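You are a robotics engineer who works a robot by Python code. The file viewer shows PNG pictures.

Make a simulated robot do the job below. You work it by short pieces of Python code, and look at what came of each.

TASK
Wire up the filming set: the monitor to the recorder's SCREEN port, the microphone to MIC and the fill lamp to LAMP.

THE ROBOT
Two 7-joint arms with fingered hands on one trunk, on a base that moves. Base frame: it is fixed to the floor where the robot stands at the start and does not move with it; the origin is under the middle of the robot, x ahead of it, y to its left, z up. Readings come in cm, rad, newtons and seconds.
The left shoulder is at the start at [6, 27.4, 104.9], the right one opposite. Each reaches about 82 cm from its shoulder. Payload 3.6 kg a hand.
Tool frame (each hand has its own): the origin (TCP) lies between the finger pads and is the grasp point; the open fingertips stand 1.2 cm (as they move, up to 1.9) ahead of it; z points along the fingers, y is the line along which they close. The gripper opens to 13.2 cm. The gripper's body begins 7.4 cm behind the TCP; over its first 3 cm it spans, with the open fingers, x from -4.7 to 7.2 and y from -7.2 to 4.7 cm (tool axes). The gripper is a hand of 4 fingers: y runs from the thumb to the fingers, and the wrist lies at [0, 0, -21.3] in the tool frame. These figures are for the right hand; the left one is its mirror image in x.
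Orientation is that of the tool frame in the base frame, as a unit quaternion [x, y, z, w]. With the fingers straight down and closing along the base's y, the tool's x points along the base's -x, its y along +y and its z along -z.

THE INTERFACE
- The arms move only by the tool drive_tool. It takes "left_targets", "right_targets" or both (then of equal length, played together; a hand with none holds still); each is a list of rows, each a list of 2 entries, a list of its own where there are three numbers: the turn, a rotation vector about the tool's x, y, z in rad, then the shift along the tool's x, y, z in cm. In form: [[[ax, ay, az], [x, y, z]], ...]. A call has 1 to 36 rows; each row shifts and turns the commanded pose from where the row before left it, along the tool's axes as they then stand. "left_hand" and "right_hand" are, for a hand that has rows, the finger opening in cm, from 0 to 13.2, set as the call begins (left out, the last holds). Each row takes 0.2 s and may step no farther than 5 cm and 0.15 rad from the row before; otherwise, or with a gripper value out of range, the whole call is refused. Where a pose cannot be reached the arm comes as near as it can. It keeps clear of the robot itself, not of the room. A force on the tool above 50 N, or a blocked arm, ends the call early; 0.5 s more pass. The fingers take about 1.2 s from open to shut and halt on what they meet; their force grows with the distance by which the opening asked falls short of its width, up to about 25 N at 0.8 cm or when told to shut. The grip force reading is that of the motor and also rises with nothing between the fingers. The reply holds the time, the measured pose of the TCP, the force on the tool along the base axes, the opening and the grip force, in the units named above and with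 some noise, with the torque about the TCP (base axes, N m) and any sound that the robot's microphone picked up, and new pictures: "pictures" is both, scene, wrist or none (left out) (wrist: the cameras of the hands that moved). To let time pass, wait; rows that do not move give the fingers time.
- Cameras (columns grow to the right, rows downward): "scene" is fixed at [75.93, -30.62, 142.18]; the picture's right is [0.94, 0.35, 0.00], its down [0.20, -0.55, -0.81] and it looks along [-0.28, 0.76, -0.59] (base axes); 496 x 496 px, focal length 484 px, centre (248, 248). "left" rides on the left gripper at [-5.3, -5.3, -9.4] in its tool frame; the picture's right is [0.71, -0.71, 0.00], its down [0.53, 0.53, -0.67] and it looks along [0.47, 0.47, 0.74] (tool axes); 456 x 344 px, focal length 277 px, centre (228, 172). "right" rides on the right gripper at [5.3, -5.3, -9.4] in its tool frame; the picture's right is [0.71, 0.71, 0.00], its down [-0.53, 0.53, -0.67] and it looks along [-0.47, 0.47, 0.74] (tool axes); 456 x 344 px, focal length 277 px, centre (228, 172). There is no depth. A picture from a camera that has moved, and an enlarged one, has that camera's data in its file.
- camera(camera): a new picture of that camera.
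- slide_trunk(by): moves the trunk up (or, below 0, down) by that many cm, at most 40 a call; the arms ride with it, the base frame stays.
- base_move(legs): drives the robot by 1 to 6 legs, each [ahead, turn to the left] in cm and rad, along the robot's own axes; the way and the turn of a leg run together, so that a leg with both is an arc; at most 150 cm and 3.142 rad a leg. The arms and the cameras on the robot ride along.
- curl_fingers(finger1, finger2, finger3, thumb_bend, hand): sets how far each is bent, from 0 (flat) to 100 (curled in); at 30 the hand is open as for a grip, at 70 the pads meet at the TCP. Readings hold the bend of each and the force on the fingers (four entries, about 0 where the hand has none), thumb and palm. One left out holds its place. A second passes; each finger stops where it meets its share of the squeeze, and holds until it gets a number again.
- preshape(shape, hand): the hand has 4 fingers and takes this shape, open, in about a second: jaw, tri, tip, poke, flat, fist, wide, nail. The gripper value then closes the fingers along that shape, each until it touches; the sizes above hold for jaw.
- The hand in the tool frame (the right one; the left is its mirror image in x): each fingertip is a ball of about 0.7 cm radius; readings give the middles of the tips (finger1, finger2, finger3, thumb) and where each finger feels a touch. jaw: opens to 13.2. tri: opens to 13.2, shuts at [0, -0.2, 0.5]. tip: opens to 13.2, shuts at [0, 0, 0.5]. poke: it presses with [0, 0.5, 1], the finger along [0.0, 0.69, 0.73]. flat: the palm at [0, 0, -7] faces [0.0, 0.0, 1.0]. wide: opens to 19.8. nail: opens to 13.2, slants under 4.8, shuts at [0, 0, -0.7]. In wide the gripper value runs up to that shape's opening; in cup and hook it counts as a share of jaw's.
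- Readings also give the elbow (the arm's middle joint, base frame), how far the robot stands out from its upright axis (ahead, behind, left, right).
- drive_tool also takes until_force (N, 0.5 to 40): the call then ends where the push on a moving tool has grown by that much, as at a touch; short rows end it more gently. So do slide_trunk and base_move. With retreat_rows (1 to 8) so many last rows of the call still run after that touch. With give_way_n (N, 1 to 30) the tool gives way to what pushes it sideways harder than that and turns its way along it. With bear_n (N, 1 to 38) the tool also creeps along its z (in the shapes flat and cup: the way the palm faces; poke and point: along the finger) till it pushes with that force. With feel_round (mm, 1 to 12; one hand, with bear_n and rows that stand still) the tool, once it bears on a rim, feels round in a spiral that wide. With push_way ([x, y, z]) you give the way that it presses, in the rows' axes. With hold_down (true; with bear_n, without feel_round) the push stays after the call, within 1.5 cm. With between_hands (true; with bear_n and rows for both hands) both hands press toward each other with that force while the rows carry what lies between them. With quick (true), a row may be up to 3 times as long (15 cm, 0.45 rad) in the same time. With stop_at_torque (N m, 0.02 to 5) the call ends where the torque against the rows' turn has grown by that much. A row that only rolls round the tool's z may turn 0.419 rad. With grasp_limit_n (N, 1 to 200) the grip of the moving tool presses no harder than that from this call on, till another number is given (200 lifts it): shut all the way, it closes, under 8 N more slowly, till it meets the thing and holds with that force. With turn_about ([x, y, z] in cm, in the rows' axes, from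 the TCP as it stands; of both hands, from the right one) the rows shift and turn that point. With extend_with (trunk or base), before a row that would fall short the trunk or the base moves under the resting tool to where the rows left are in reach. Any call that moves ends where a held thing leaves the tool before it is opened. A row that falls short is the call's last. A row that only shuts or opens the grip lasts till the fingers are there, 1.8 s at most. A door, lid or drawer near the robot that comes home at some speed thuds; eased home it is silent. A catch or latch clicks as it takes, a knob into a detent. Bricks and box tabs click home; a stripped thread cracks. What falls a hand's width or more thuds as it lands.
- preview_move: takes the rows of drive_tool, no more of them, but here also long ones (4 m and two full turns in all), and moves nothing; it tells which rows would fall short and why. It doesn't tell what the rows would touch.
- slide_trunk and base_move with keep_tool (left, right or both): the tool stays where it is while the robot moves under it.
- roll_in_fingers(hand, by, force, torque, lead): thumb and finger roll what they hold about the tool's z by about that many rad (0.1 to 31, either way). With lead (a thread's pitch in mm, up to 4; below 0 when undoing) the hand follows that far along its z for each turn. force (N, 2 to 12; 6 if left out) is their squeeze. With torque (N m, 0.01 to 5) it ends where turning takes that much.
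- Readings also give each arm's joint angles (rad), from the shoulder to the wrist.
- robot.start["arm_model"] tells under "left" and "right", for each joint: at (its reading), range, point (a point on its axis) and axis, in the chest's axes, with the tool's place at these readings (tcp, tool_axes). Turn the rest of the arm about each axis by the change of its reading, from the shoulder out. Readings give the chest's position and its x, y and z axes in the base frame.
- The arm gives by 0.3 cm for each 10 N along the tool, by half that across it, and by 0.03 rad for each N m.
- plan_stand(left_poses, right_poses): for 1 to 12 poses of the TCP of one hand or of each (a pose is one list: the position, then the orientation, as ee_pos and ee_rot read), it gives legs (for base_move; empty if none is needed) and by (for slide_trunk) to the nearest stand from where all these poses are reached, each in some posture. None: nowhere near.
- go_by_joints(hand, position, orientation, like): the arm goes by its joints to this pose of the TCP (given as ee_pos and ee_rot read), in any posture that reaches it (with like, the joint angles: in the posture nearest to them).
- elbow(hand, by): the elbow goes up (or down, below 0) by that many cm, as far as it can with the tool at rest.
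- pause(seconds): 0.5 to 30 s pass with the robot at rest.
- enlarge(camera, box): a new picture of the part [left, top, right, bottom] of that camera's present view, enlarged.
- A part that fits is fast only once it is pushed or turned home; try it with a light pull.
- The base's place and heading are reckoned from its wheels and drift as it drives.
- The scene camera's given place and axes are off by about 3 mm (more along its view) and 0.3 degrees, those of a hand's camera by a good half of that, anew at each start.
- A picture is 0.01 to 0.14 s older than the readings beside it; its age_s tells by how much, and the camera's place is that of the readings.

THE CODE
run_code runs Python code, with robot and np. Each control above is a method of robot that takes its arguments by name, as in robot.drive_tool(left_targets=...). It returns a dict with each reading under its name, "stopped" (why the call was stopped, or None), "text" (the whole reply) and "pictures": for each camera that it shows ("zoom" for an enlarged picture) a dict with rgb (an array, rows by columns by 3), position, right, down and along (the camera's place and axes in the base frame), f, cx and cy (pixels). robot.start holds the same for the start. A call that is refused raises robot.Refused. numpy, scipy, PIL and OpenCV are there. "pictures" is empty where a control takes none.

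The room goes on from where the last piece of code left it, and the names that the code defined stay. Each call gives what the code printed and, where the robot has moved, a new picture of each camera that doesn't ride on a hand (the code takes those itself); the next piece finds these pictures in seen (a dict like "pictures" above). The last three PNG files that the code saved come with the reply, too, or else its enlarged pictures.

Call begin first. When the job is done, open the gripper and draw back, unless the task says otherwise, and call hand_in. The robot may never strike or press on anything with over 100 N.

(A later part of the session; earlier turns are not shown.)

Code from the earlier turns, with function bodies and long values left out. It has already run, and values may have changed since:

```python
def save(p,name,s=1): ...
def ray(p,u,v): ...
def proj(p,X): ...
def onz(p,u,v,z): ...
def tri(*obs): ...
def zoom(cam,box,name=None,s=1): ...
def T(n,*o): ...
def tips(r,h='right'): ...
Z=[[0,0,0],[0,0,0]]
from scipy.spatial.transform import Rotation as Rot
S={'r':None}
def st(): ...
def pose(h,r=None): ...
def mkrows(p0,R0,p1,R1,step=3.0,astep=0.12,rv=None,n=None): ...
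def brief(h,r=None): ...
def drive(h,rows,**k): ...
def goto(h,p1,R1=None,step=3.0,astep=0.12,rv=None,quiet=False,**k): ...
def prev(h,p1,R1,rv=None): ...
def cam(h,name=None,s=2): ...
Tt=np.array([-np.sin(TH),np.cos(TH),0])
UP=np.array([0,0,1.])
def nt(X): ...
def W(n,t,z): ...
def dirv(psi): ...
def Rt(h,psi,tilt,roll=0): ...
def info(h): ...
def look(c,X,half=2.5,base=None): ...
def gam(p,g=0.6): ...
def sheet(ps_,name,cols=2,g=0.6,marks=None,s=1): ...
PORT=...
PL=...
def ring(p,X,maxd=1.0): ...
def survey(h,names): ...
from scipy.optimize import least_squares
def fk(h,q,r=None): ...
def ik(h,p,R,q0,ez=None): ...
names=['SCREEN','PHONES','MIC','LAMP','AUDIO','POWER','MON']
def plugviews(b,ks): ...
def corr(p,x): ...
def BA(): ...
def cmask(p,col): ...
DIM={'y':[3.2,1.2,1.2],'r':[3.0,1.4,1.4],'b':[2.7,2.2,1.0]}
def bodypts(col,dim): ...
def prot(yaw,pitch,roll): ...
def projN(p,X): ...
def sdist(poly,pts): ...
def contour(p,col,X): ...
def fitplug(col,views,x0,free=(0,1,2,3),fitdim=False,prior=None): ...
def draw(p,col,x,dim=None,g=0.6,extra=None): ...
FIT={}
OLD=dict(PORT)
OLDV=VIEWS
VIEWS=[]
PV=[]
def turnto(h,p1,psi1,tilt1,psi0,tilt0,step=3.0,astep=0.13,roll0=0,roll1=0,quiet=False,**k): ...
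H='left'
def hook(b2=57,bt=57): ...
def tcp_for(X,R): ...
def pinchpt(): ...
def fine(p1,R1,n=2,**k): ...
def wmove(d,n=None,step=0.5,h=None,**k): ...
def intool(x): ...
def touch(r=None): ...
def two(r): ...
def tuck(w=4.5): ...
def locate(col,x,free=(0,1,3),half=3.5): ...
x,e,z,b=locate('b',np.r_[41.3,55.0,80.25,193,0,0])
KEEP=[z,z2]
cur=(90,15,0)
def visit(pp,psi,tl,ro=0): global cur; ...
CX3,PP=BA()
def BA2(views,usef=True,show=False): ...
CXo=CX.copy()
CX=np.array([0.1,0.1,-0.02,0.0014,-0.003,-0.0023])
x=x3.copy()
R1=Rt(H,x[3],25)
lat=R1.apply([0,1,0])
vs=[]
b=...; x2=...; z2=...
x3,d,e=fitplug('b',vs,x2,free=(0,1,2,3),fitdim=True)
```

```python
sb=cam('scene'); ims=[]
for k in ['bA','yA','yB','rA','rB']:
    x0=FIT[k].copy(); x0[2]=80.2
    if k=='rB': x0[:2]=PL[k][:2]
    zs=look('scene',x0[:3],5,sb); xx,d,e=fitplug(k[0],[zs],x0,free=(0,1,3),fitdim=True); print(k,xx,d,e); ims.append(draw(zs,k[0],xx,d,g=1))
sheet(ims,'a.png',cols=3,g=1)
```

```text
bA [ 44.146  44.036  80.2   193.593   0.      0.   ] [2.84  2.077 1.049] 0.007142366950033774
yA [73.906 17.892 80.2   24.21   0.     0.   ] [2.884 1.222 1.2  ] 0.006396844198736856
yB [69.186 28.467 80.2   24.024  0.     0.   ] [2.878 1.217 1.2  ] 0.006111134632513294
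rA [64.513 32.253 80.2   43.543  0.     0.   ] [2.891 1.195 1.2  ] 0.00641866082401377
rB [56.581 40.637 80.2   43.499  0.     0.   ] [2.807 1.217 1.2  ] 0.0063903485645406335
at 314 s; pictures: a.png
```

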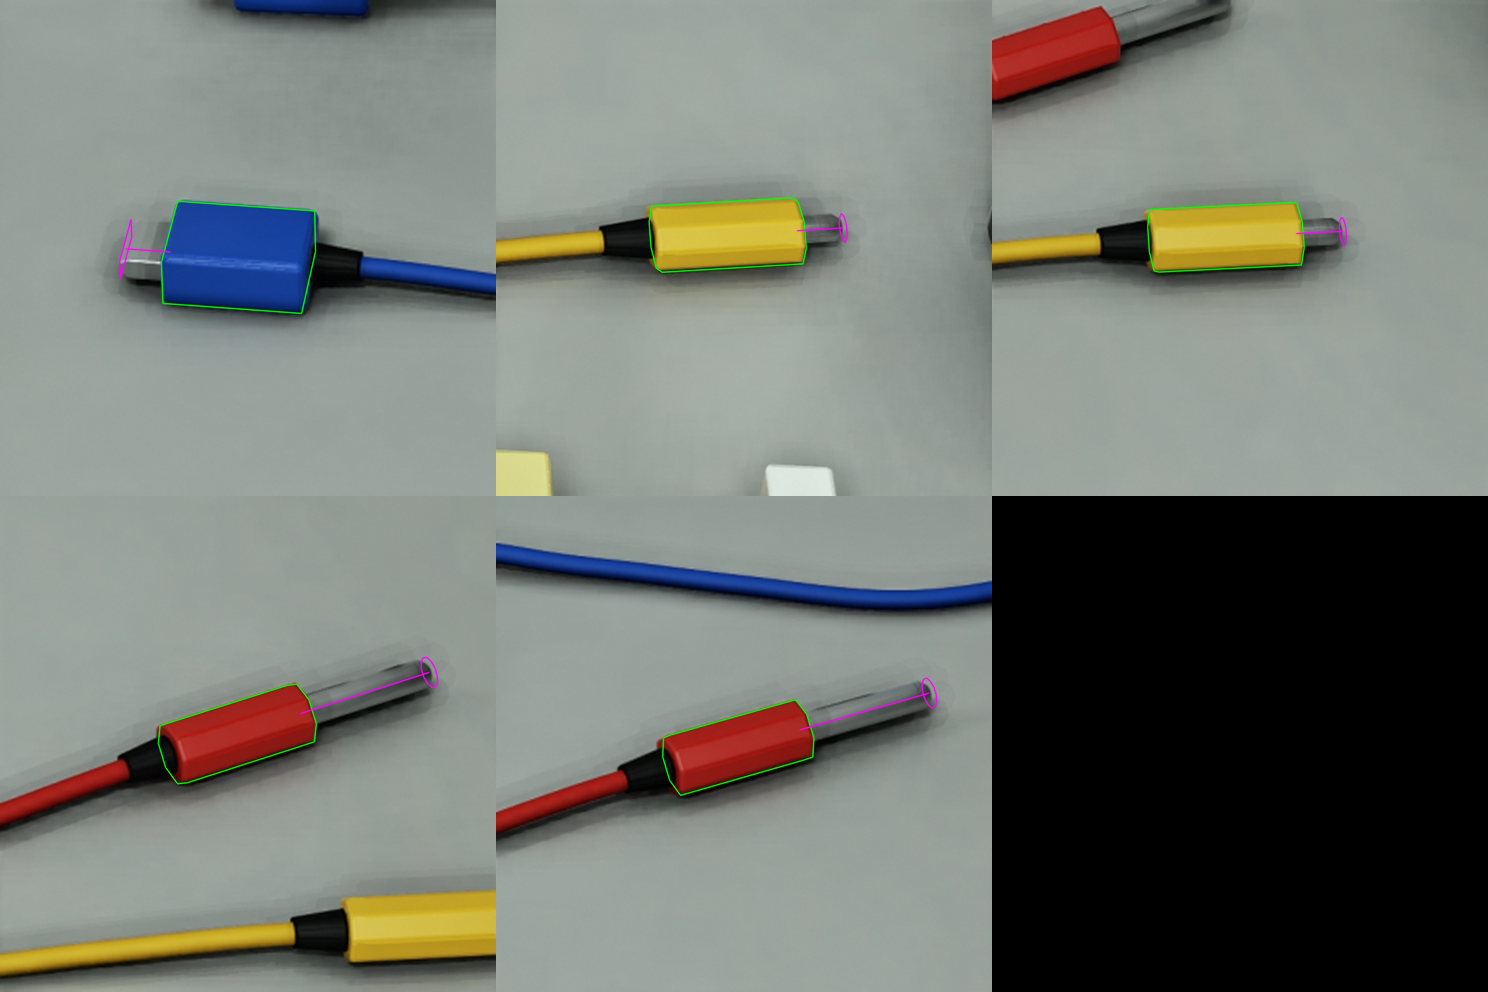

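```python
DIM['b']=[2.87,2.04,1.11]; DIM['y']=[2.9,1.21,1.21]; DIM['r']=[2.9,1.21,1.21]
def tuck(w=1.7,b2=56):
    robot.preshape(shape='tip',hand=H); robot.pause(seconds=1.5)
    robot.drive_tool(**{H+'_targets':[Z]*7,H+'_hand':w})
    for i in range(6):
        r=robot.curl_fingers(finger3=100,finger2=b2,hand=H)
        if r[H+'_bend'][2]>=98: break
    for i in range(6):
        r=robot.curl_fingers(finger1=92,hand=H)
        if r[H+'_bend'][0]>=88: break
    print(two(st()))
wmove([0,0,7],step=2); st()
tuck()
x=np.r_[41.35,54.85,80.35,195.7,0,0]
R1=Rt(H,x[3],25); lat=R1.apply([0,1,0])
fine(tcp_for(x[:3]+[0,0,2.2]-0.5*lat,R1),R1); robot.pause(seconds=0.5)
x2,e,z2,b=locate('b',x,free=(0,1,2,3)); print(x2,e,intool(x2))
d=x2[:3]-pinchpt(); print('plug rel',d@dirv(x[3]),d@lat,d[2])
sheet([b,draw(z2,'b',x2,g=1)],'a.png',cols=2,g=0.6)
```

```text
bend [87.0, 56.0, 100.0, 66.0] f2 [3.02 0.5 ] th [-1.57  0.48] f1 [ 1.2 -1.9] f3 [-1.7 -4.1]
[ 41.329  54.683  80.468 195.616   0.      0.   ] 0.012470611441840987 (array([-0.724,  0.557,  2.522]), array([ 0.907, -0.001,  0.422]))
plug rel 0.21672392487182057 0.5543609693774255 -2.1844694818329486
at 339 s; pictures: scene, a.png
```

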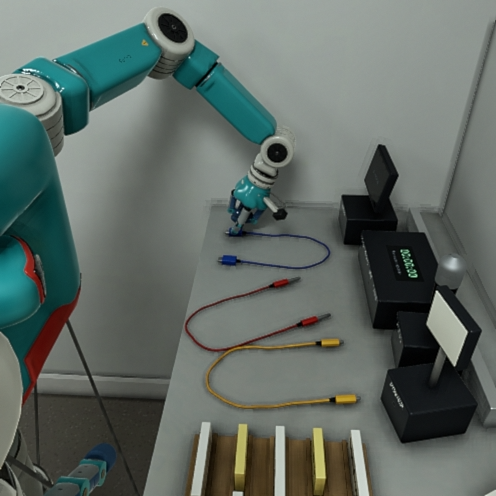

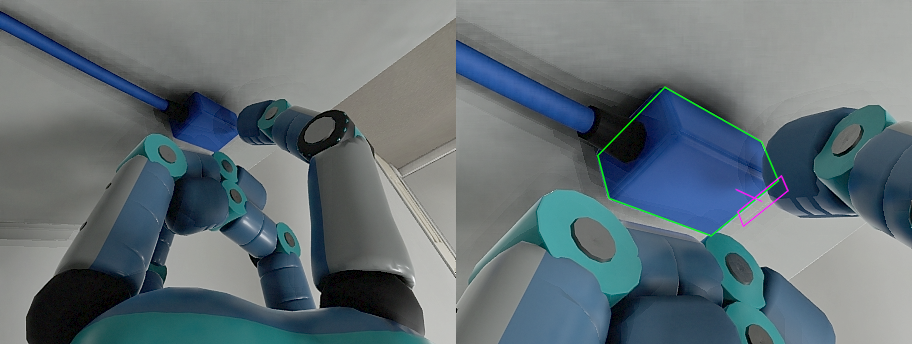

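```python
def rel(x):
    d=x[:3]-pinchpt(); p,R=pose(H); lat=R.apply([0,1,0]); f=np.cross(UP,lat); f/=np.linalg.norm(f)
    return np.array([d@f,d@lat,d[2]]).round(2)
r=robot.curl_fingers(finger2=58,hand=H)
wmove(dirv(x[3])*0.15+[0,0,-0.8]); st()
r=wmove([0,0,-1.6],step=0.1,until_force=1.5); print(r['stopped']); st(); brief(H); print(pinchpt()); tips(S['r'],H); touch()
x3,e,z2,b=locate('b',x2,free=(0,1,2,3)); print(x3,e,rel(x3))
zs=look('scene',x[:3]+[0,0,0],4)
sheet([b,draw(z2,'b',x3,g=1),zs],'a.png',cols=3,g=0.6)
```

```text
stopped in row 11 (left hand): the force on the tool changed by as much as was asked; the commanded pose now lies on the row's line, as far along as the tool got
left pos [41.62 54.35 81.28] x [-0.874 -0.241  0.422] z [-0.406 -0.112 -0.907] F [0.0, -0.08, 2.67] w 1.67 ff [0.1, 2.4, 0.0, 0.1, 0.0, 0.0] stop None
[41.437 54.3   80.872]
fingers 1.67 [87.0, 57.0, 100.0, 66.0] [[1.2, 0.0, -1.9], [-0.0, 2.8, 0.5], [-1.7, -0.0, -4.1], [-0.1, -1.6, 0.5]] [0.1, 2.4, 0.0, 0.1, 0.0, 0.0]
['left_touch: [-, [-0.41, 2.79, 1.32], -, -]']
[ 36.822  55.461  77.013 210.506   0.      0.   ] 0.1786629346687583 [ 4.1   2.39 -3.83]
at 344 s; pictures: scene, a.png
```

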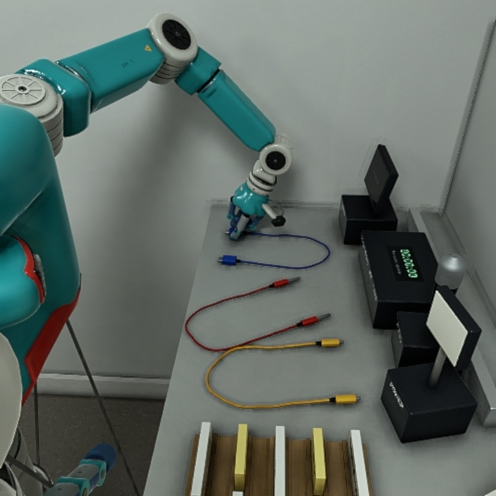

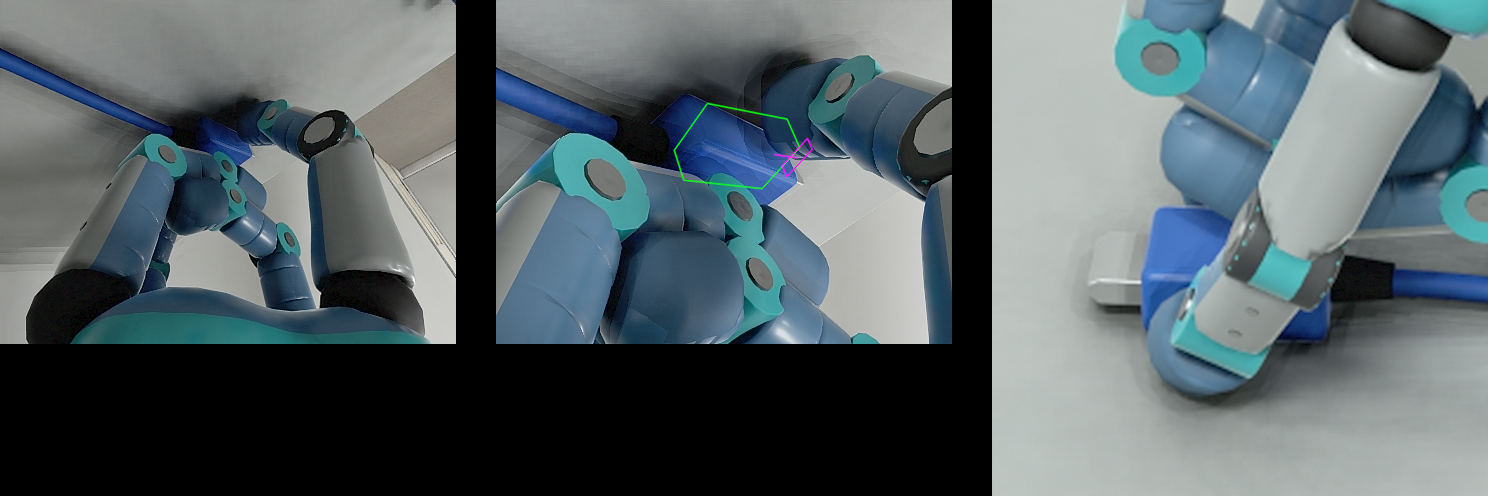

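```python
wmove([0,0,0.15]); st(); brief(H)
wmove(lat*0.35,step=0.2); st(); brief(H); touch()
for b2 in [63,76]:
    r=robot.curl_fingers(finger2=b2,hand=H); st(); tips(S['r'],H); touch(); brief(H)
r=wmove([0,0,0.8],step=0.2); print(r['stopped']); st(); tips(S['r'],H); touch(); brief(H)
X=pinchpt()
b=cam(H); z=corr(look(H,X,3.5,b),CX); zs=look('scene',X+[0,0,-0.7],4)
sheet([b,z,zs],'a.png',cols=3,g=0.6)
```

```text
left pos [41.64 54.31 81.48] x [-0.873 -0.243  0.422] z [-0.406 -0.115 -0.907] F [0.06, 0.37, 0.05] w 1.62 ff [0.0, 0.0, 0.1, 0.0, 0.0, 0.0] stop None
left pos [41.37 54.5  81.37] x [-0.873 -0.243  0.422] z [-0.406 -0.115 -0.907] F [-0.18, -0.14, -0.16] w 1.62 ff [0.1, 0.0, 0.0, 0.0, 0.1, 0.1] stop None
[]
fingers 1.62 [87.0, 63.0, 100.0, 65.0] [[1.2, 0.0, -1.9], [0.0, 1.9, 0.6], [-1.7, -0.0, -4.1], [0.0, -1.6, 0.5]] [0.0, 0.0, 0.0, 0.0, 0.1, 0.0]
[]
left pos [41.37 54.51 81.38] x [-0.873 -0.243  0.422] z [-0.406 -0.115 -0.907] F [0.08, -0.02, 0.56] w 1.62 ff [0.0, 0.0, 0.0, 0.0, 0.1, 0.0] stop None
fingers 2.13 [87.0, 71.0, 100.0, 63.0] [[1.2, 0.0, -1.9], [0.0, 0.7, 0.2], [-1.7, -0.0, -4.1], [0.0, -2.2, 0.7]] [0.0, 7.2, 0.0, 0.0, 8.0, 0.0]
['left_touch: [-, [-0.07, 0.3, 0.32], -, [-0.1, -1.9, 0.77]]']
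left pos [41.42 54.52 81.48] x [-0.873 -0.243  0.422] z [-0.406 -0.115 -0.907] F [0.1, 1.2, 2.43] w 2.13 ff [0.0, 7.2, 0.0, 0.0, 8.0, 0.0] stop None
None
fingers 2.22 [87.0, 72.0, 100.0, 37.0] [[1.2, 0.0, -1.9], [0.0, 0.7, 0.1], [-1.7, -0.0, -4.1], [-0.1, -2.3, 0.8]] [0.0, 6.1, 0.1, 0.1, 6.1, 0.1]
['left_touch: [-, [-0.01, 0.3, 0.34], -, [0.01, -1.92, 0.55]]']
left pos [41.4  54.66 82.37] x [-0.873 -0.243  0.422] z [-0.406 -0.115 -0.907] F [0.18, 0.0, -0.38] w 2.22 ff [0.0, 6.1, 0.1, 0.1, 6.1, 0.1] stop None
at 351 s; pictures: scene, a.png
```

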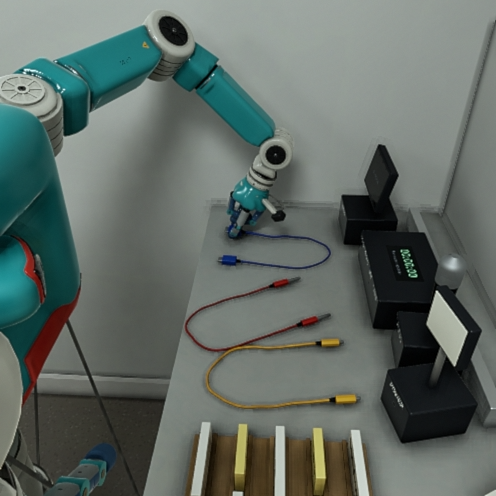

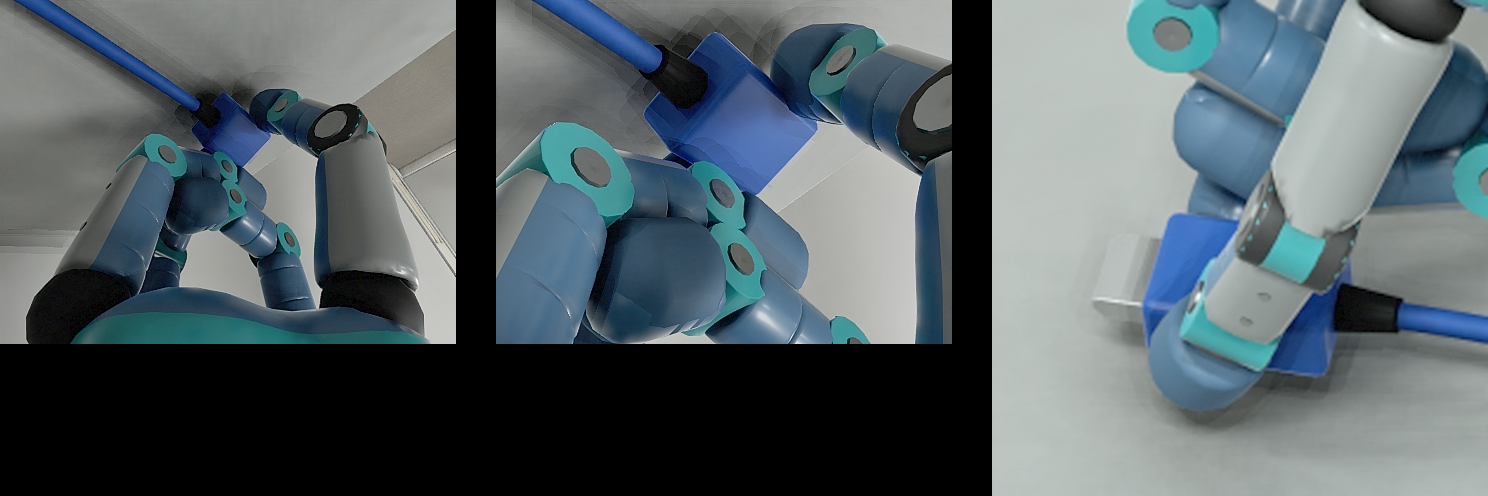

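```python
r=wmove([0,0,-0.8],step=0.2,until_force=1.5); st()
r=robot.curl_fingers(finger2=58,hand=H); st()
wmove(-lat*0.4); st(); wmove([0,0,8],step=1.5); st()
def Rt(h,psi,tilt,roll=0):
    d=dirv(psi);th=np.radians(tilt)
    f=d*np.cos(th)+UP*np.sin(th); z=d*np.sin(th)-UP*np.cos(th)
    if MODE=='a': x=f if h=='left' else -f
    elif MODE=='b': x=np.cross(-f,z)
    R=Rot.from_matrix(np.array([x,np.cross(z,x),z]).T)
    return Rot.from_rotvec(d*np.radians(roll))*R
MODE='a'
turnto(H,pose(H)[0]+W(0,-3,2),195-90,0,195,25)
MODE='b'
brief(H); print((pose(H)[1].inv()*Rt(H,195,0)).magnitude())
def tuck():
    robot.preshape(shape='jaw',hand=H); robot.pause(seconds=1.5)
    for i in range(7):
        r=robot.curl_fingers(thumb_bend=100,hand=H); print(two(r))
        if r[H+'_fingertips'][3][2]<-3.4: break
    for i in range(6):
        r=robot.curl_fingers(finger2=92,finger1=55,finger3=55,hand=H); print(two(r))
        if r[H+'_bend'][1]>=87: break
    print(two(st()))
tuck()
turnto(H,pose(H)[0],195,25,195,0)
X=pinchpt()
b=cam(H); zs=look('scene',X+[0,0,3],7)
sheet([b,zs],'a.png',cols=2,g=0.6)
```

```text
stop None err [0.01 0.08 0.11] 0.003 F [0.11, -0.24, 0.4]
left nt [55.67 36.71 91.54] elbow [ 30.6  40.9 126.8] q [1.374, 1.963, -1.808, 2.019, 1.696, -1.054, 0.25]
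left pos [42.5  51.38 91.54] x [-0.258  0.966  0.003] z [-0.     0.003 -1.   ] F [0.11, -0.24, 0.4] w 2.26 ff [0.0, 0.1, 0.1, 0.1, 0.1, 0.0] stop None
0.002942174346635667
bend [30.0, 30.0, 30.0, 86.0] f2 [7.26 0.57] th [ 0.83 -0.95] f1 [-7.2  0.5] f3 [7.3 0.6]
bend [30.0, 30.0, 30.0, 100.0] f2 [7.26 0.57] th [ 2.28 -3.39] f1 [-7.2  0.5] f3 [7.3 0.6]
bend [30.0, 30.0, 30.0, 100.0] f2 [7.26 0.57] th [ 2.33 -3.55] f1 [-7.2  0.5] f3 [7.3 0.6]
bend [48.0, 57.0, 49.0, 100.0] f2 [2.61 0.89] th [ 2.34 -3.4 ] f1 [-4.1  0.9] f3 [4.  0.9]
bend [54.0, 80.0, 55.0, 100.0] f2 [-0.3  -0.87] th [ 2.21 -3.62] f1 [-3.2  0.6] f3 [3.2 0.7]
bend [54.0, 84.0, 55.0, 100.0] f2 [-0.64 -1.58] th [ 2.16 -3.63] f1 [-3.2  0.6] f3 [3.2 0.7]
bend [54.0, 84.0, 55.0, 100.0] f2 [-0.69 -1.74] th [ 2.16 -3.63] f1 [-3.2  0.6] f3 [3.2 0.7]
bend [54.0, 84.0, 55.0, 100.0] f2 [-0.69 -1.74] th [ 2.16 -3.63] f1 [-3.2  0.6] f3 [3.2 0.7]
bend [54.0, 84.0, 55.0, 100.0] f2 [-0.69 -1.74] th [ 2.32 -3.66] f1 [-3.2  0.6] f3 [3.2 0.7]
bend [54.0, 84.0, 55.0, 100.0] f2 [-0.69 -1.74] th [ 2.32 -3.66] f1 [-3.2  0.6] f3 [3.2 0.7]
stop None err [-0.06 -0.06 -0.14] 0.006 F [-0.05, 0.15, -0.07]
left nt [55.59 36.67 91.41] elbow [ 39.5  39.8 125.6] q [1.487, 1.665, -1.932, 1.707, 1.899, -1.45, 0.175]
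at 376 s; pictures: scene, a.png
```

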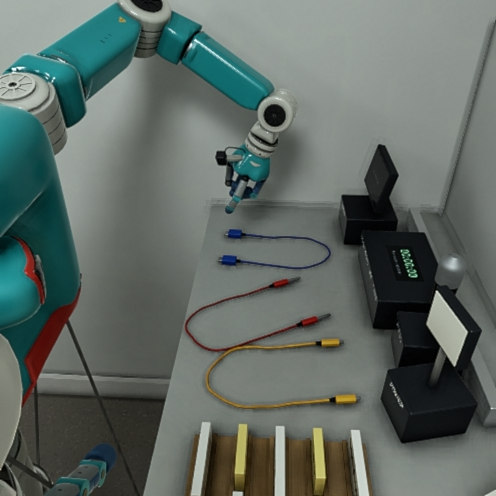

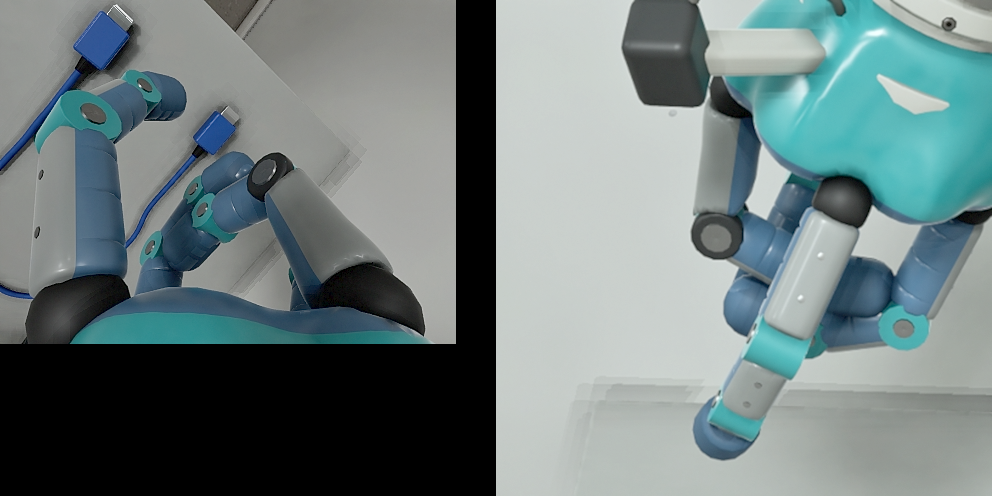

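```python
def rel(x):
    d=x[:3]-pinchpt(); p,R=pose(H); lat=-R.apply([1,0,0]); f=np.cross(lat,UP); f/=np.linalg.norm(f)
    return np.array([d@f,d@lat,d[2]]).round(2)
def two(r):
    t=np.array(r[H+'_fingertips']); return f"bend {r[H+'_bend']} f1 {t[0,::2].round(2)} f3 {t[2,::2].round(2)} f2 {t[1,1:].round(1)} th {t[3,1:].round(1)} ff {r[H+'_finger forces']}"
def hover(col,x,tilt=25,hs=(4,2.2),ahead=0.1):
    for hh in hs:
        R1=Rt(H,x[3],tilt)
        fine(tcp_for(x[:3]+[0,0,hh]-ahead*dirv(x[3]),R1),R1); robot.pause(seconds=0.5)
        x,e,z,b=locate(col,x); print(x,round(e,3),rel(x))
    return x,z,b
x,e,z,b=locate('b',np.r_[41.35,54.4,80.45,195.7,0,0]); print(x,e)
r=robot.curl_fingers(finger1=59,finger3=59,hand=H); print(two(r))
x,z,b=hover('b',x)
xf,_,e=fitplug('b',[z],x,free=(0,1,2,3)); print(xf,e,rel(xf))
sheet([b,draw(z,'b',x,g=1)],'a.png',cols=2,g=0.6)
```

```text
[ 41.774  54.13   80.45  193.721   0.      0.   ] 0.011753875557701611
bend [59.0, 84.0, 59.0, 100.0] f1 [-2.54  0.59] f3 [2.45 0.65] f2 [-0.6 -1.6] th [ 2.2 -3.8] ff [0.0, 0.0, 0.0, 0.0, 0.1, 0.1]
[ 41.738  54.112  80.45  193.885   0.      0.   ] 0.031 [ 0.34  0.08 -4.11]
[ 41.776  54.15   80.45  193.506   0.      0.   ] 0.024 [ 0.03  0.09 -2.21]
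[ 41.801  54.081  80.654 193.907   0.      0.   ] 0.0198973289196299 [ 0.03  0.16 -2.01]
at 385 s; pictures: scene, a.png
```

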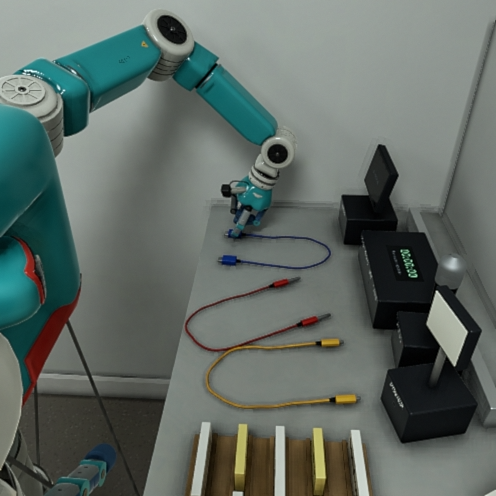

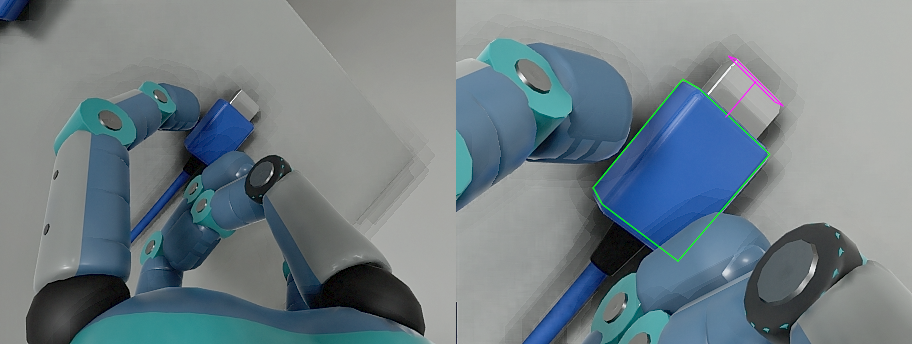

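```python
def show(name='a.png',half=3.5,dz=-0.5):
    X=pinchpt(); b=cam(H); z=corr(look(H,X+[0,0,dz],half,b),CX); zs=look('scene',X+[0,0,dz],4.5)
    sheet([b,z,zs],name,cols=3,g=0.6); return b,z,zs
def state():
    st(); print(two(S['r']),'F',S['r'][H+'_mean force'],'pinch',pinchpt().round(2)); touch()
wmove([0,0,-0.8]); st()
r=wmove([0,0,-1.6],step=0.1,until_force=1.5); print(r['stopped']); state()
wmove([0,0,0.15]); state()
for b2 in [64,76]:
    r=robot.curl_fingers(finger1=b2,finger3=b2,hand=H); state()
r=wmove([0,0,0.8],step=0.2); print(r['stopped']); state()
b,z,zs=show()
```

```text
stopped in row 10 (left hand): the force on the tool changed by as much as was asked; the commanded pose now lies on the row's line, as far along as the tool got
bend [59.0, 85.0, 59.0, 100.0] f1 [-2.59  0.45] f3 [2.49 0.5 ] f2 [-0.7 -1.8] th [ 2.2 -3.8] ff [0.6, 0.1, 0.8, 0.0, 0.0, 0.0] F [0.04, 0.49, 0.51] pinch [41.91 54.28 80.96]
['left_touch: [[-2.45, 0.4, 1.24], -, [2.34, 0.42, 1.29], -]']
bend [60.0, 84.0, 59.0, 100.0] f1 [-2.41  0.51] f3 [2.49 0.5 ] f2 [-0.7 -1.8] th [ 2.2 -3.8] ff [0.3, 0.0, 0.9, 0.0, 0.0, 0.0] F [-0.22, 0.05, 0.92] pinch [41.92 54.4  80.92]
['left_touch: [-, -, [2.44, 0.45, 1.26], -]']
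bend [64.0, 84.0, 64.0, 100.0] f1 [-1.68  0.61] f3 [1.74 0.52] f2 [-0.6 -1.7] th [ 2.2 -3.8] ff [1.6, 0.1, 0.4, 0.0, 0.1, 0.0] F [0.17, -0.37, 0.51] pinch [41.88 54.31 81.01]
['left_touch: [[-1.38, 0.33, 1.07], -, [1.03, -0.01, 0.52], -]']
bend [65.0, 85.0, 64.0, 100.0] f1 [-1.42  0.66] f3 [1.61 0.57] f2 [-0.7 -1.7] th [ 2.2 -3.8] ff [6.7, 0.0, 5.9, 0.0, 0.0, 0.1] F [0.32, -0.26, 1.45] pinch [41.88 54.31 81.04]
['left_touch: [[-0.98, 0.0, 0.68], -, [1.12, 0.0, 0.6], -]']
None
bend [65.0, 84.0, 64.0, 100.0] f1 [-1.42  0.66] f3 [1.61 0.57] f2 [-0.7 -1.7] th [ 2.2 -3.8] ff [5.4, 0.0, 5.7, 0.0, 0.0, 0.1] F [-0.27, -0.12, 0.14] pinch [41.85 54.28 81.73]
['left_touch: [[-0.96, -0.05, 0.62], -, [1.12, 0.01, 0.62], -]']
at 396 s; pictures: scene, a.png
```

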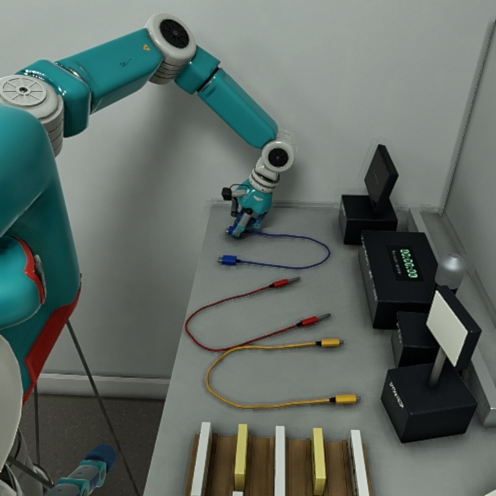

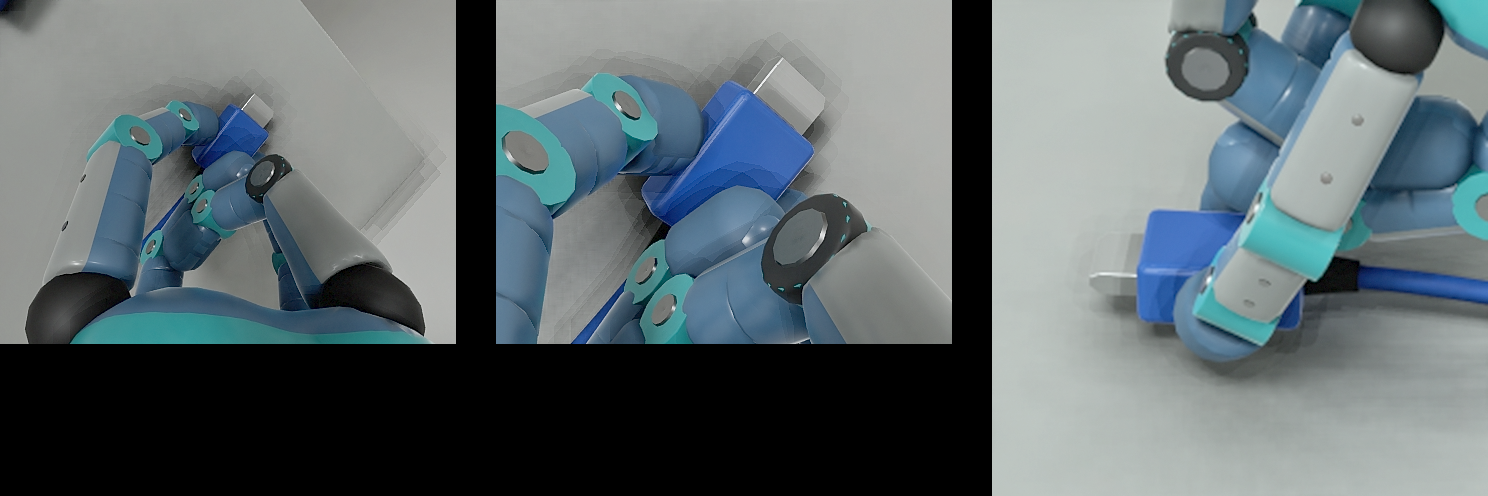

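```python
r=robot.curl_fingers(finger1=82,finger3=82,hand=H); state()
r=robot.curl_fingers(finger1=82,finger3=82,hand=H); state()
r=robot.pause(seconds=3); state()
b,z,zs=show()
```

```text
bend [66.0, 85.0, 64.0, 100.0] f1 [-1.42  0.66] f3 [1.61 0.57] f2 [-0.7 -1.7] th [ 2.2 -3.8] ff [7.8, 0.0, 7.8, 0.0, 0.0, 0.0] F [-0.22, -0.12, 0.27] pinch [41.84 54.28 81.72]
['left_touch: [[-0.93, 0.03, 0.6], -, [1.2, -0.02, 0.62], -]']
bend [66.0, 84.0, 64.0, 100.0] f1 [-1.42  0.66] f3 [1.61 0.57] f2 [-0.7 -1.7] th [ 2.1 -3.7] ff [8.0, 0.0, 8.0, 0.1, 0.0, 0.1] F [0.09, -0.06, -0.2] pinch [41.84 54.28 81.72]
['left_touch: [[-0.9, -0.03, 0.64], -, [1.23, -0.03, 0.65], -]']
bend [66.0, 85.0, 64.0, 100.0] f1 [-1.42  0.66] f3 [1.61 0.57] f2 [-0.7 -1.7] th [ 2.2 -3.7] ff [8.1, 0.0, 8.0, 0.1, 0.1, 0.0] F [0.3, 0.02, -0.33] pinch [41.84 54.28 81.72]
['left_touch: [[-0.89, 0.03, 0.64], -, [1.25, -0.08, 0.58], -]']
at 403 s; pictures: scene, a.png
```

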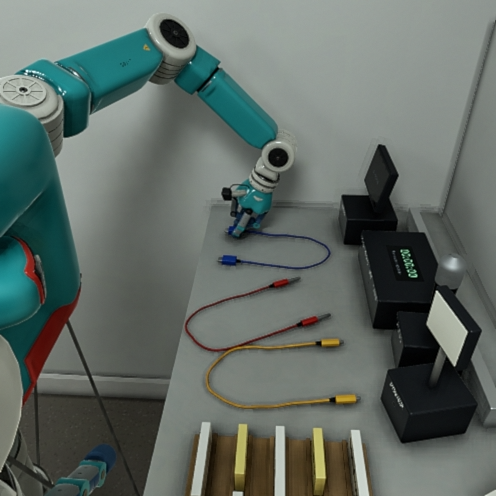

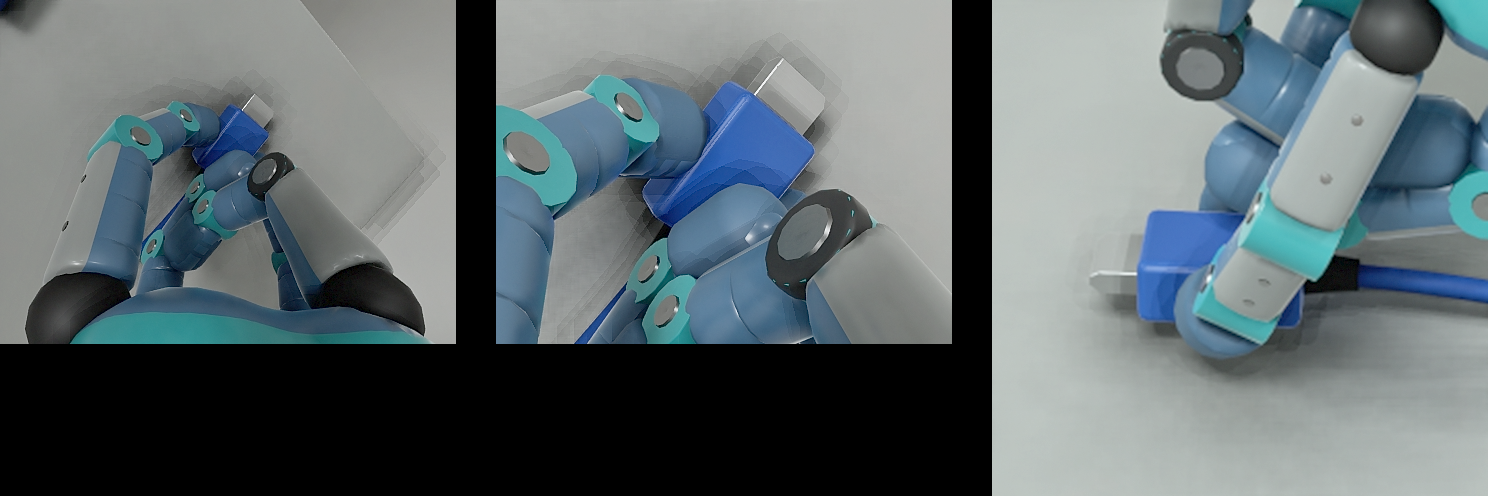

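```python
cur=(193.5,25,0)
def carry(X,psi,tl=25,ro=0,step=1.5,astep=0.08,**k):
    global cur
    turnto(H,tcp_for(X,Rt(H,psi,tl,ro)),psi,tl,cur[0],cur[1],step=step,astep=astep,roll0=cur[2],roll1=ro,**k); cur=(psi,tl,ro)
    print(two(S['r']))
wmove([0,0,5],step=1); st()
carry(W(60,43,87),140)
s1=cam('scene')
carry(W(67,42,87),85)
b,z,zs=show()
```

```text
stop None err [-0.16  0.08  0.15] 0.008 F [-0.04, -0.24, -0.51]
left nt [59.97 42.96 87.56] elbow [ 41.5  39.2 123.6] q [1.372, 1.588, -1.901, 1.677, 1.487, -1.295, -0.574]
bend [66.0, 85.0, 64.0, 100.0] f1 [-1.42  0.66] f3 [1.61 0.57] f2 [-0.7 -1.7] th [ 2.1 -3.7] ff [8.1, 0.0, 8.2, 0.0, 0.0, 0.0]
stop None err [-0.1  -0.05 -0.04] 0.004 F [-0.28, 0.22, -0.34]
left nt [66.82 41.8  87.37] elbow [ 40.8  39.5 123.9] q [1.379, 1.613, -1.908, 1.787, 1.173, -0.991, -1.253]
bend [66.0, 85.0, 64.0, 100.0] f1 [-1.42  0.66] f3 [1.61 0.57] f2 [-0.7 -1.7] th [ 2.1 -3.7] ff [8.1, 0.0, 8.0, 0.0, 0.1, 0.1]
at 412 s; pictures: scene, a.png
```

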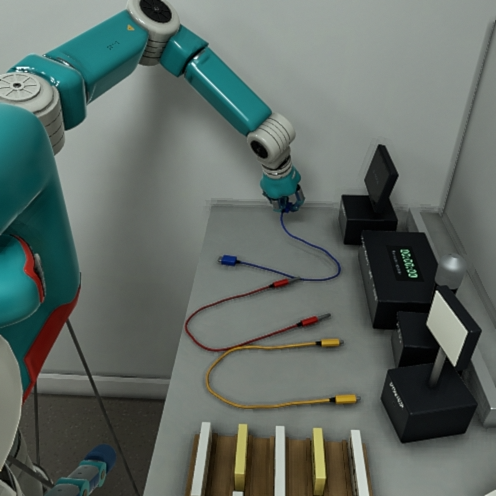

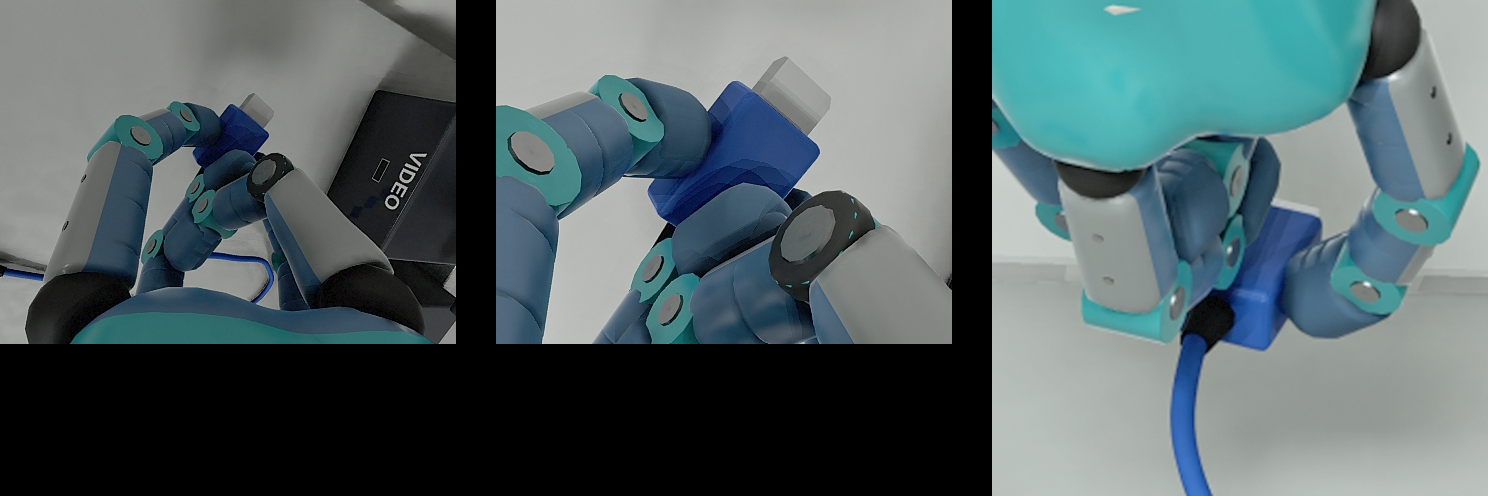

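```python
q=np.array(S['r']['left_joint angles'])
for nme,X,psi in [('MON',PORT['MON']-1.5*dirv(18),18),('MONpre',PORT['MON']-5*dirv(18),18),('SCREEN',PORT['SCREEN']-1.5*dirv(17),17)]:
    for ez in [110,116,122]:
        R1=Rt(H,psi,25)
        qq,e,el=ik('left',tcp_for(X,R1),R1,q+[0,0,0,0,0,0,-1.3],ez); print(nme,qq.round(2),round(e,2),el.round(0))
qo=np.array([1.4,1.5,-1.9,1.8,-1.6,1.0,0.5])
for nme,X,psi in [('A',W(55,29.5,80.9),177),('Amid',W(60,15,92),270),('SCREEN',PORT['SCREEN']-1.5*dirv(17),17),('MON',PORT['MON']-1.5*dirv(18),18)]:
    for ez in [112,122]:
        R1=Rt(H,psi,25)
        qq,e,el=ik('left',tcp_for(X,R1),R1,qo+[0,0,0,0,0,0,-3 if nme=='A' else -1.5 if nme=='Amid' else 0],ez); print(nme,qq.round(2),round(e,2),el.round(0))
R1=Rt(H,18,25); prev(H,tcp_for(PORT['MON']-1.5*dirv(18),R1),R1)
```

```text
MON [ 0.78  1.41 -1.13  1.28  1.56 -0.72 -3.  ] 1.24 [ 42.  39. 115.]
MON [ 0.81  1.41 -1.17  1.28  1.58 -0.71 -3.  ] 1.24 [ 42.  39. 115.]
MON [ 0.84  1.42 -1.22  1.28  1.6  -0.69 -3.  ] 1.24 [ 42.  39. 116.]
MONpre [ 0.61  1.48 -0.96  1.39  1.54 -0.73 -3.  ] 0.48 [ 39.  41. 115.]
MONpre [ 0.68  1.5  -1.08  1.4   1.58 -0.69 -3.  ] 0.47 [ 39.  41. 116.]
MONpre [ 0.76  1.51 -1.2   1.4   1.62 -0.65 -3.  ] 0.48 [ 40.  40. 117.]
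SCREEN [ 0.72  1.21 -0.86  1.44  1.19 -0.96 -2.71] 0.0 [ 45.  37. 110.]
SCREEN [ 1.04  1.31 -1.4   1.45  1.37 -0.73 -2.61] 0.0 [ 47.  37. 116.]
SCREEN [ 1.47  1.27 -2.07  1.45  1.62 -0.45 -2.58] 0.0 [ 50.  34. 122.]
A [ 0.61  1.37 -1.    1.82 -1.7   1.61 -2.88] 0.0 [ 41.  40. 112.]
A [ 1.42  1.38 -2.1   1.82 -1.41  1.15 -2.89] 0.0 [ 47.  37. 122.]
Amid [ 0.48  1.37 -0.51  2.02 -1.34  1.41 -1.19] 0.0 [ 39.  40. 112.]
Amid [ 1.12  1.59 -1.37  2.05 -1.12  1.05 -1.33] 0.0 [ 41.  40. 122.]
SCREEN [ 0.81  1.26 -1.02  1.45 -1.89  0.89  0.47] 0.0 [ 45.  37. 112.]
SCREEN [ 1.47  1.26 -2.07  1.45 -1.53  0.45  0.56] 0.0 [ 50.  34. 122.]
MON [ 0.65  1.34 -0.86  1.2  -1.62  0.84  0.01] 0.0 [ 42.  39. 112.]
MON [ 1.44  1.35 -2.23  1.2  -0.73  0.4  -0.3 ] 0.0 [ 48.  36. 122.]
left hand would fall short: row 8 (row 8: joint 7 at its end (1 is at the shoulder); short by 0.7 cm and 0.07 rad; another posture of the arm reaches the last pose; with extend_with the robot looks for a place from which the rows are in reach)
left fingertips at the last pose, as now bent (base frame): [[62.3, 64.8, 83.9], [62.4, 63.4, 86.2], [63.2, 61.9, 83.9], [59.2, 62.3, 86.9]]
at 412 s; pictures: scene
```

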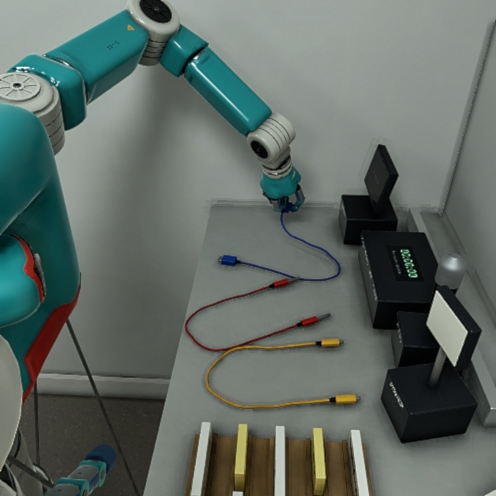

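```python
carry(W(71,42.5,84),32)
wmove([0,0,-2.2],step=0.7); st()
r=wmove([0,0,-1.6],step=0.1,until_force=1.2); print(r['stopped']); state()
for b2 in [60,58]:
    r=robot.curl_fingers(finger1=b2,finger3=b2,hand=H); state()
wmove([0,0,4],step=1); st()
x,e,z,b=locate('b',np.r_[pinchpt()[:2],80.5,32,0,0]); print(x,e); XB=x
sheet([b,draw(z,'b',x,g=1)],'a.png',cols=2,g=0.6)
```

```text
stop None err [ 0.2  -0.08  0.14] 0.007 F [0.42, -0.02, 0.08]
left nt [70.98 42.32 84.55] elbow [ 40.3  40.  122.9] q [1.339, 1.614, -2.012, 1.604, 1.471, -0.438, -2.452]
bend [66.0, 85.0, 64.0, 100.0] f1 [-1.42  0.66] f3 [1.61 0.57] f2 [-0.7 -1.7] th [ 2.3 -3.8] ff [8.0, 0.0, 8.0, 0.0, 0.0, 0.0]
stopped in row 11 (left hand): the force on the tool changed by as much as was asked; the commanded pose now lies on the row's line, as far along as the tool got
bend [65.0, 85.0, 64.0, 100.0] f1 [-1.42  0.66] f3 [1.49 0.58] f2 [-0.7 -1.7] th [ 2.2 -3.8] ff [8.7, 0.0, 9.6, 0.0, 0.0, 0.0] F [0.74, 0.74, 2.32] pinch [55.56 61.37 80.96]
['left_touch: [[-1.0, 0.1, 0.62], -, [1.24, 0.09, 0.69], -]']
bend [60.0, 84.0, 60.0, 100.0] f1 [-2.29  0.64] f3 [2.27 0.61] f2 [-0.7 -1.6] th [ 2.3 -3.7] ff [0.0, 0.0, 0.1, 0.0, 0.1, 0.0] F [0.28, 0.11, -0.03] pinch [55.35 61.41 80.95]
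[]
bend [57.0, 85.0, 57.0, 100.0] f1 [-2.8   0.51] f3 [2.78 0.59] f2 [-0.8 -1.7] th [ 2.3 -3.7] ff [0.0, 0.0, 0.0, 0.0, 0.0, 0.0] F [-0.21, -0.63, -0.16] pinch [55.36 61.4  80.95]
[]
[ 55.15   63.131  80.5   174.131   0.      0.   ] 0.23251081245810787
at 425 s; pictures: scene, a.png
```

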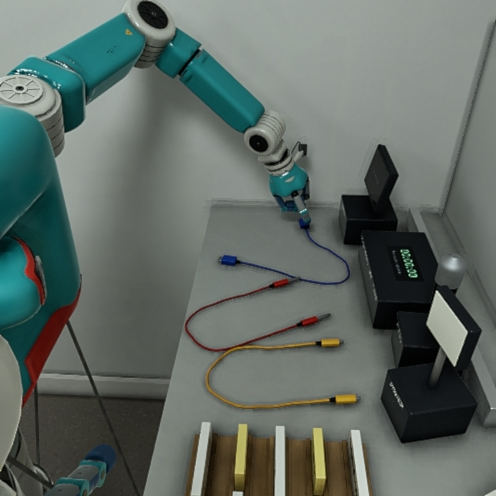

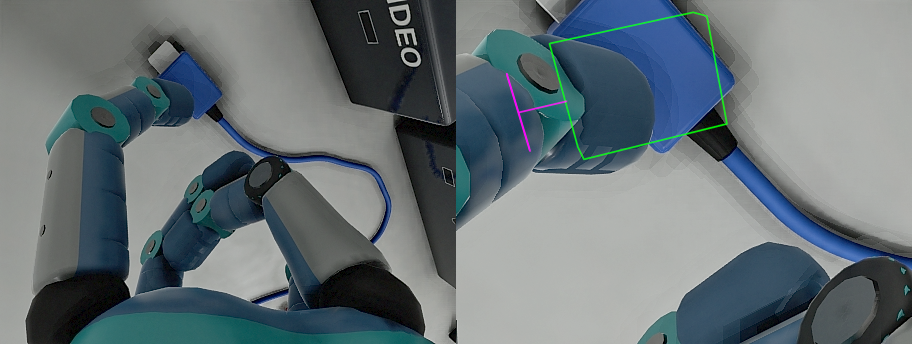

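```python
wmove([0,0,8],step=2); st()
carry(W(64,14,112),60,25,step=3,astep=0.12)
p1,R1=pose(H); q=np.array(S['r']['left_joint angles']); q2=q.copy(); q2[4]-=np.pi; q2[5]*=-1; q2[6]+=np.pi; print(q,q2)
r=robot.go_by_joints(hand='left',position=p1.tolist(),orientation=R1.as_quat().tolist(),like=q2.tolist()); S['r']=r; info(H)
sb=cam('scene'); X=onz(sb,305,224,80.2); print(nt(X))
zs=look('scene',X,8,sb); xx,d,e=fitplug('b',[zs],np.r_[X,115,0,0],free=(0,1,3)); print(xx,nt(xx[:3]),e)
sheet([draw(zs,'b',xx,g=1)],'a.png',cols=1,g=0.8)
```

```text
stop None err [0.33 0.06 0.06] 0.004 F [0.1, -0.34, -0.17]
left nt [ 64.2   13.83 112.47] elbow [ 45.2  33.6 133.3] q [2.023, 1.428, -1.569, 2.26, 1.677, -1.637, -1.176]
bend [57.0, 84.0, 57.0, 100.0] f1 [-2.8   0.51] f3 [2.78 0.59] f2 [-0.6 -1.7] th [ 2.2 -3.7] ff [0.0, 0.0, 0.0, 0.1, 0.0, 0.1]
[ 2.023  1.428 -1.569  2.26   1.677 -1.637 -1.176] [ 2.023  1.428 -1.569  2.26  -1.465  1.637  1.966]
left nt [ 64.27  13.83 112.47] elbow [ 45.1  33.8 133.2] q [1.984, 1.424, -1.534, 2.258, -1.475, 1.649, 1.965]
[71.579 44.174 80.2  ]
[ 55.312  63.286  80.2   112.941   0.      0.   ] [71.398 44.349 80.2  ] 0.024012764383743432
at 435 s; pictures: scene, a.png
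```

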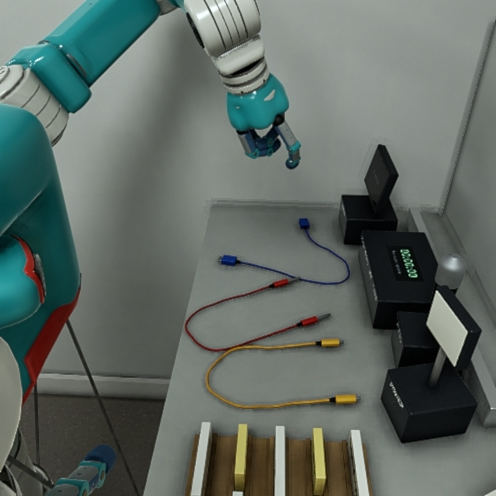

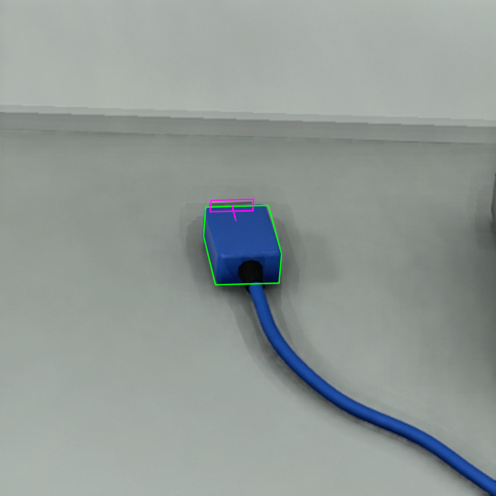

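```python
x=np.r_[xx[0],xx[1]+0.3,80.45,113,0,0]
carry(W(69,34,96),70,25,step=3,astep=0.12)
carry(x[:3]+[0,0,7],113,25,step=3,astep=0.12)
r=robot.curl_fingers(finger1=59,finger3=59,hand=H); print(two(r))
x,z,b=hover('b',x); info(H)
xf,_,e=fitplug('b',[z],x,free=(0,1,2,3)); print(xf,e,rel(xf))
sheet([b,draw(z,'b',x,g=1)],'a.png',cols=2,g=0.6)
```

```text
stop None err [ 0.12 -0.03  0.39] 0.011 F [-0.23, -0.61, 0.06]
left nt [68.99 33.78 96.8 ] elbow [ 39.4  39.6 126.5] q [1.51, 1.677, -1.714, 2.002, -1.894, 1.21, 1.698]
bend [57.0, 85.0, 57.0, 100.0] f1 [-2.8   0.51] f3 [2.78 0.59] f2 [-0.7 -1.7] th [ 2.2 -3.7] ff [0.0, 0.0, 0.1, 0.0, 0.0, 0.1]
stop None err [-0.18 -0.24 -0.5 ] 0.004 F [0.25, -0.39, -0.37]
left nt [71.27 44.27 87.36] elbow [ 46.9  36.6 121. ] q [1.353, 1.384, -1.82, 1.361, -1.71, 1.197, 2.047]
bend [57.0, 84.0, 57.0, 100.0] f1 [-2.8   0.51] f3 [2.78 0.59] f2 [-0.7 -1.7] th [ 2.2 -3.7] ff [0.1, 0.0, 0.0, 0.0, 0.0, 0.0]
bend [59.0, 84.0, 59.0, 100.0] f1 [-2.51  0.56] f3 [2.48 0.47] f2 [-0.7 -1.7] th [ 2.2 -3.7] ff [0.0, 0.0, 0.0, 0.0, 0.0, 0.1]
[ 55.676  63.758  80.45  115.468   0.      0.   ] 0.037 [ 0.13 -0.34 -3.92]
[ 55.575  63.806  80.45  115.85    0.      0.   ] 0.019 [ 0.37 -0.05 -2.19]
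left nt [71.83 44.21 83.05] elbow [ 48.9  35.8 118.2] q [1.267, 1.295, -1.815, 1.258, -1.703, 1.133, 2.086]
[ 55.56   63.797  80.499 115.952   0.      0.   ] 0.020000544410112793 [ 0.37 -0.03 -2.14]
at 450 s; pictures: scene, a.png
```

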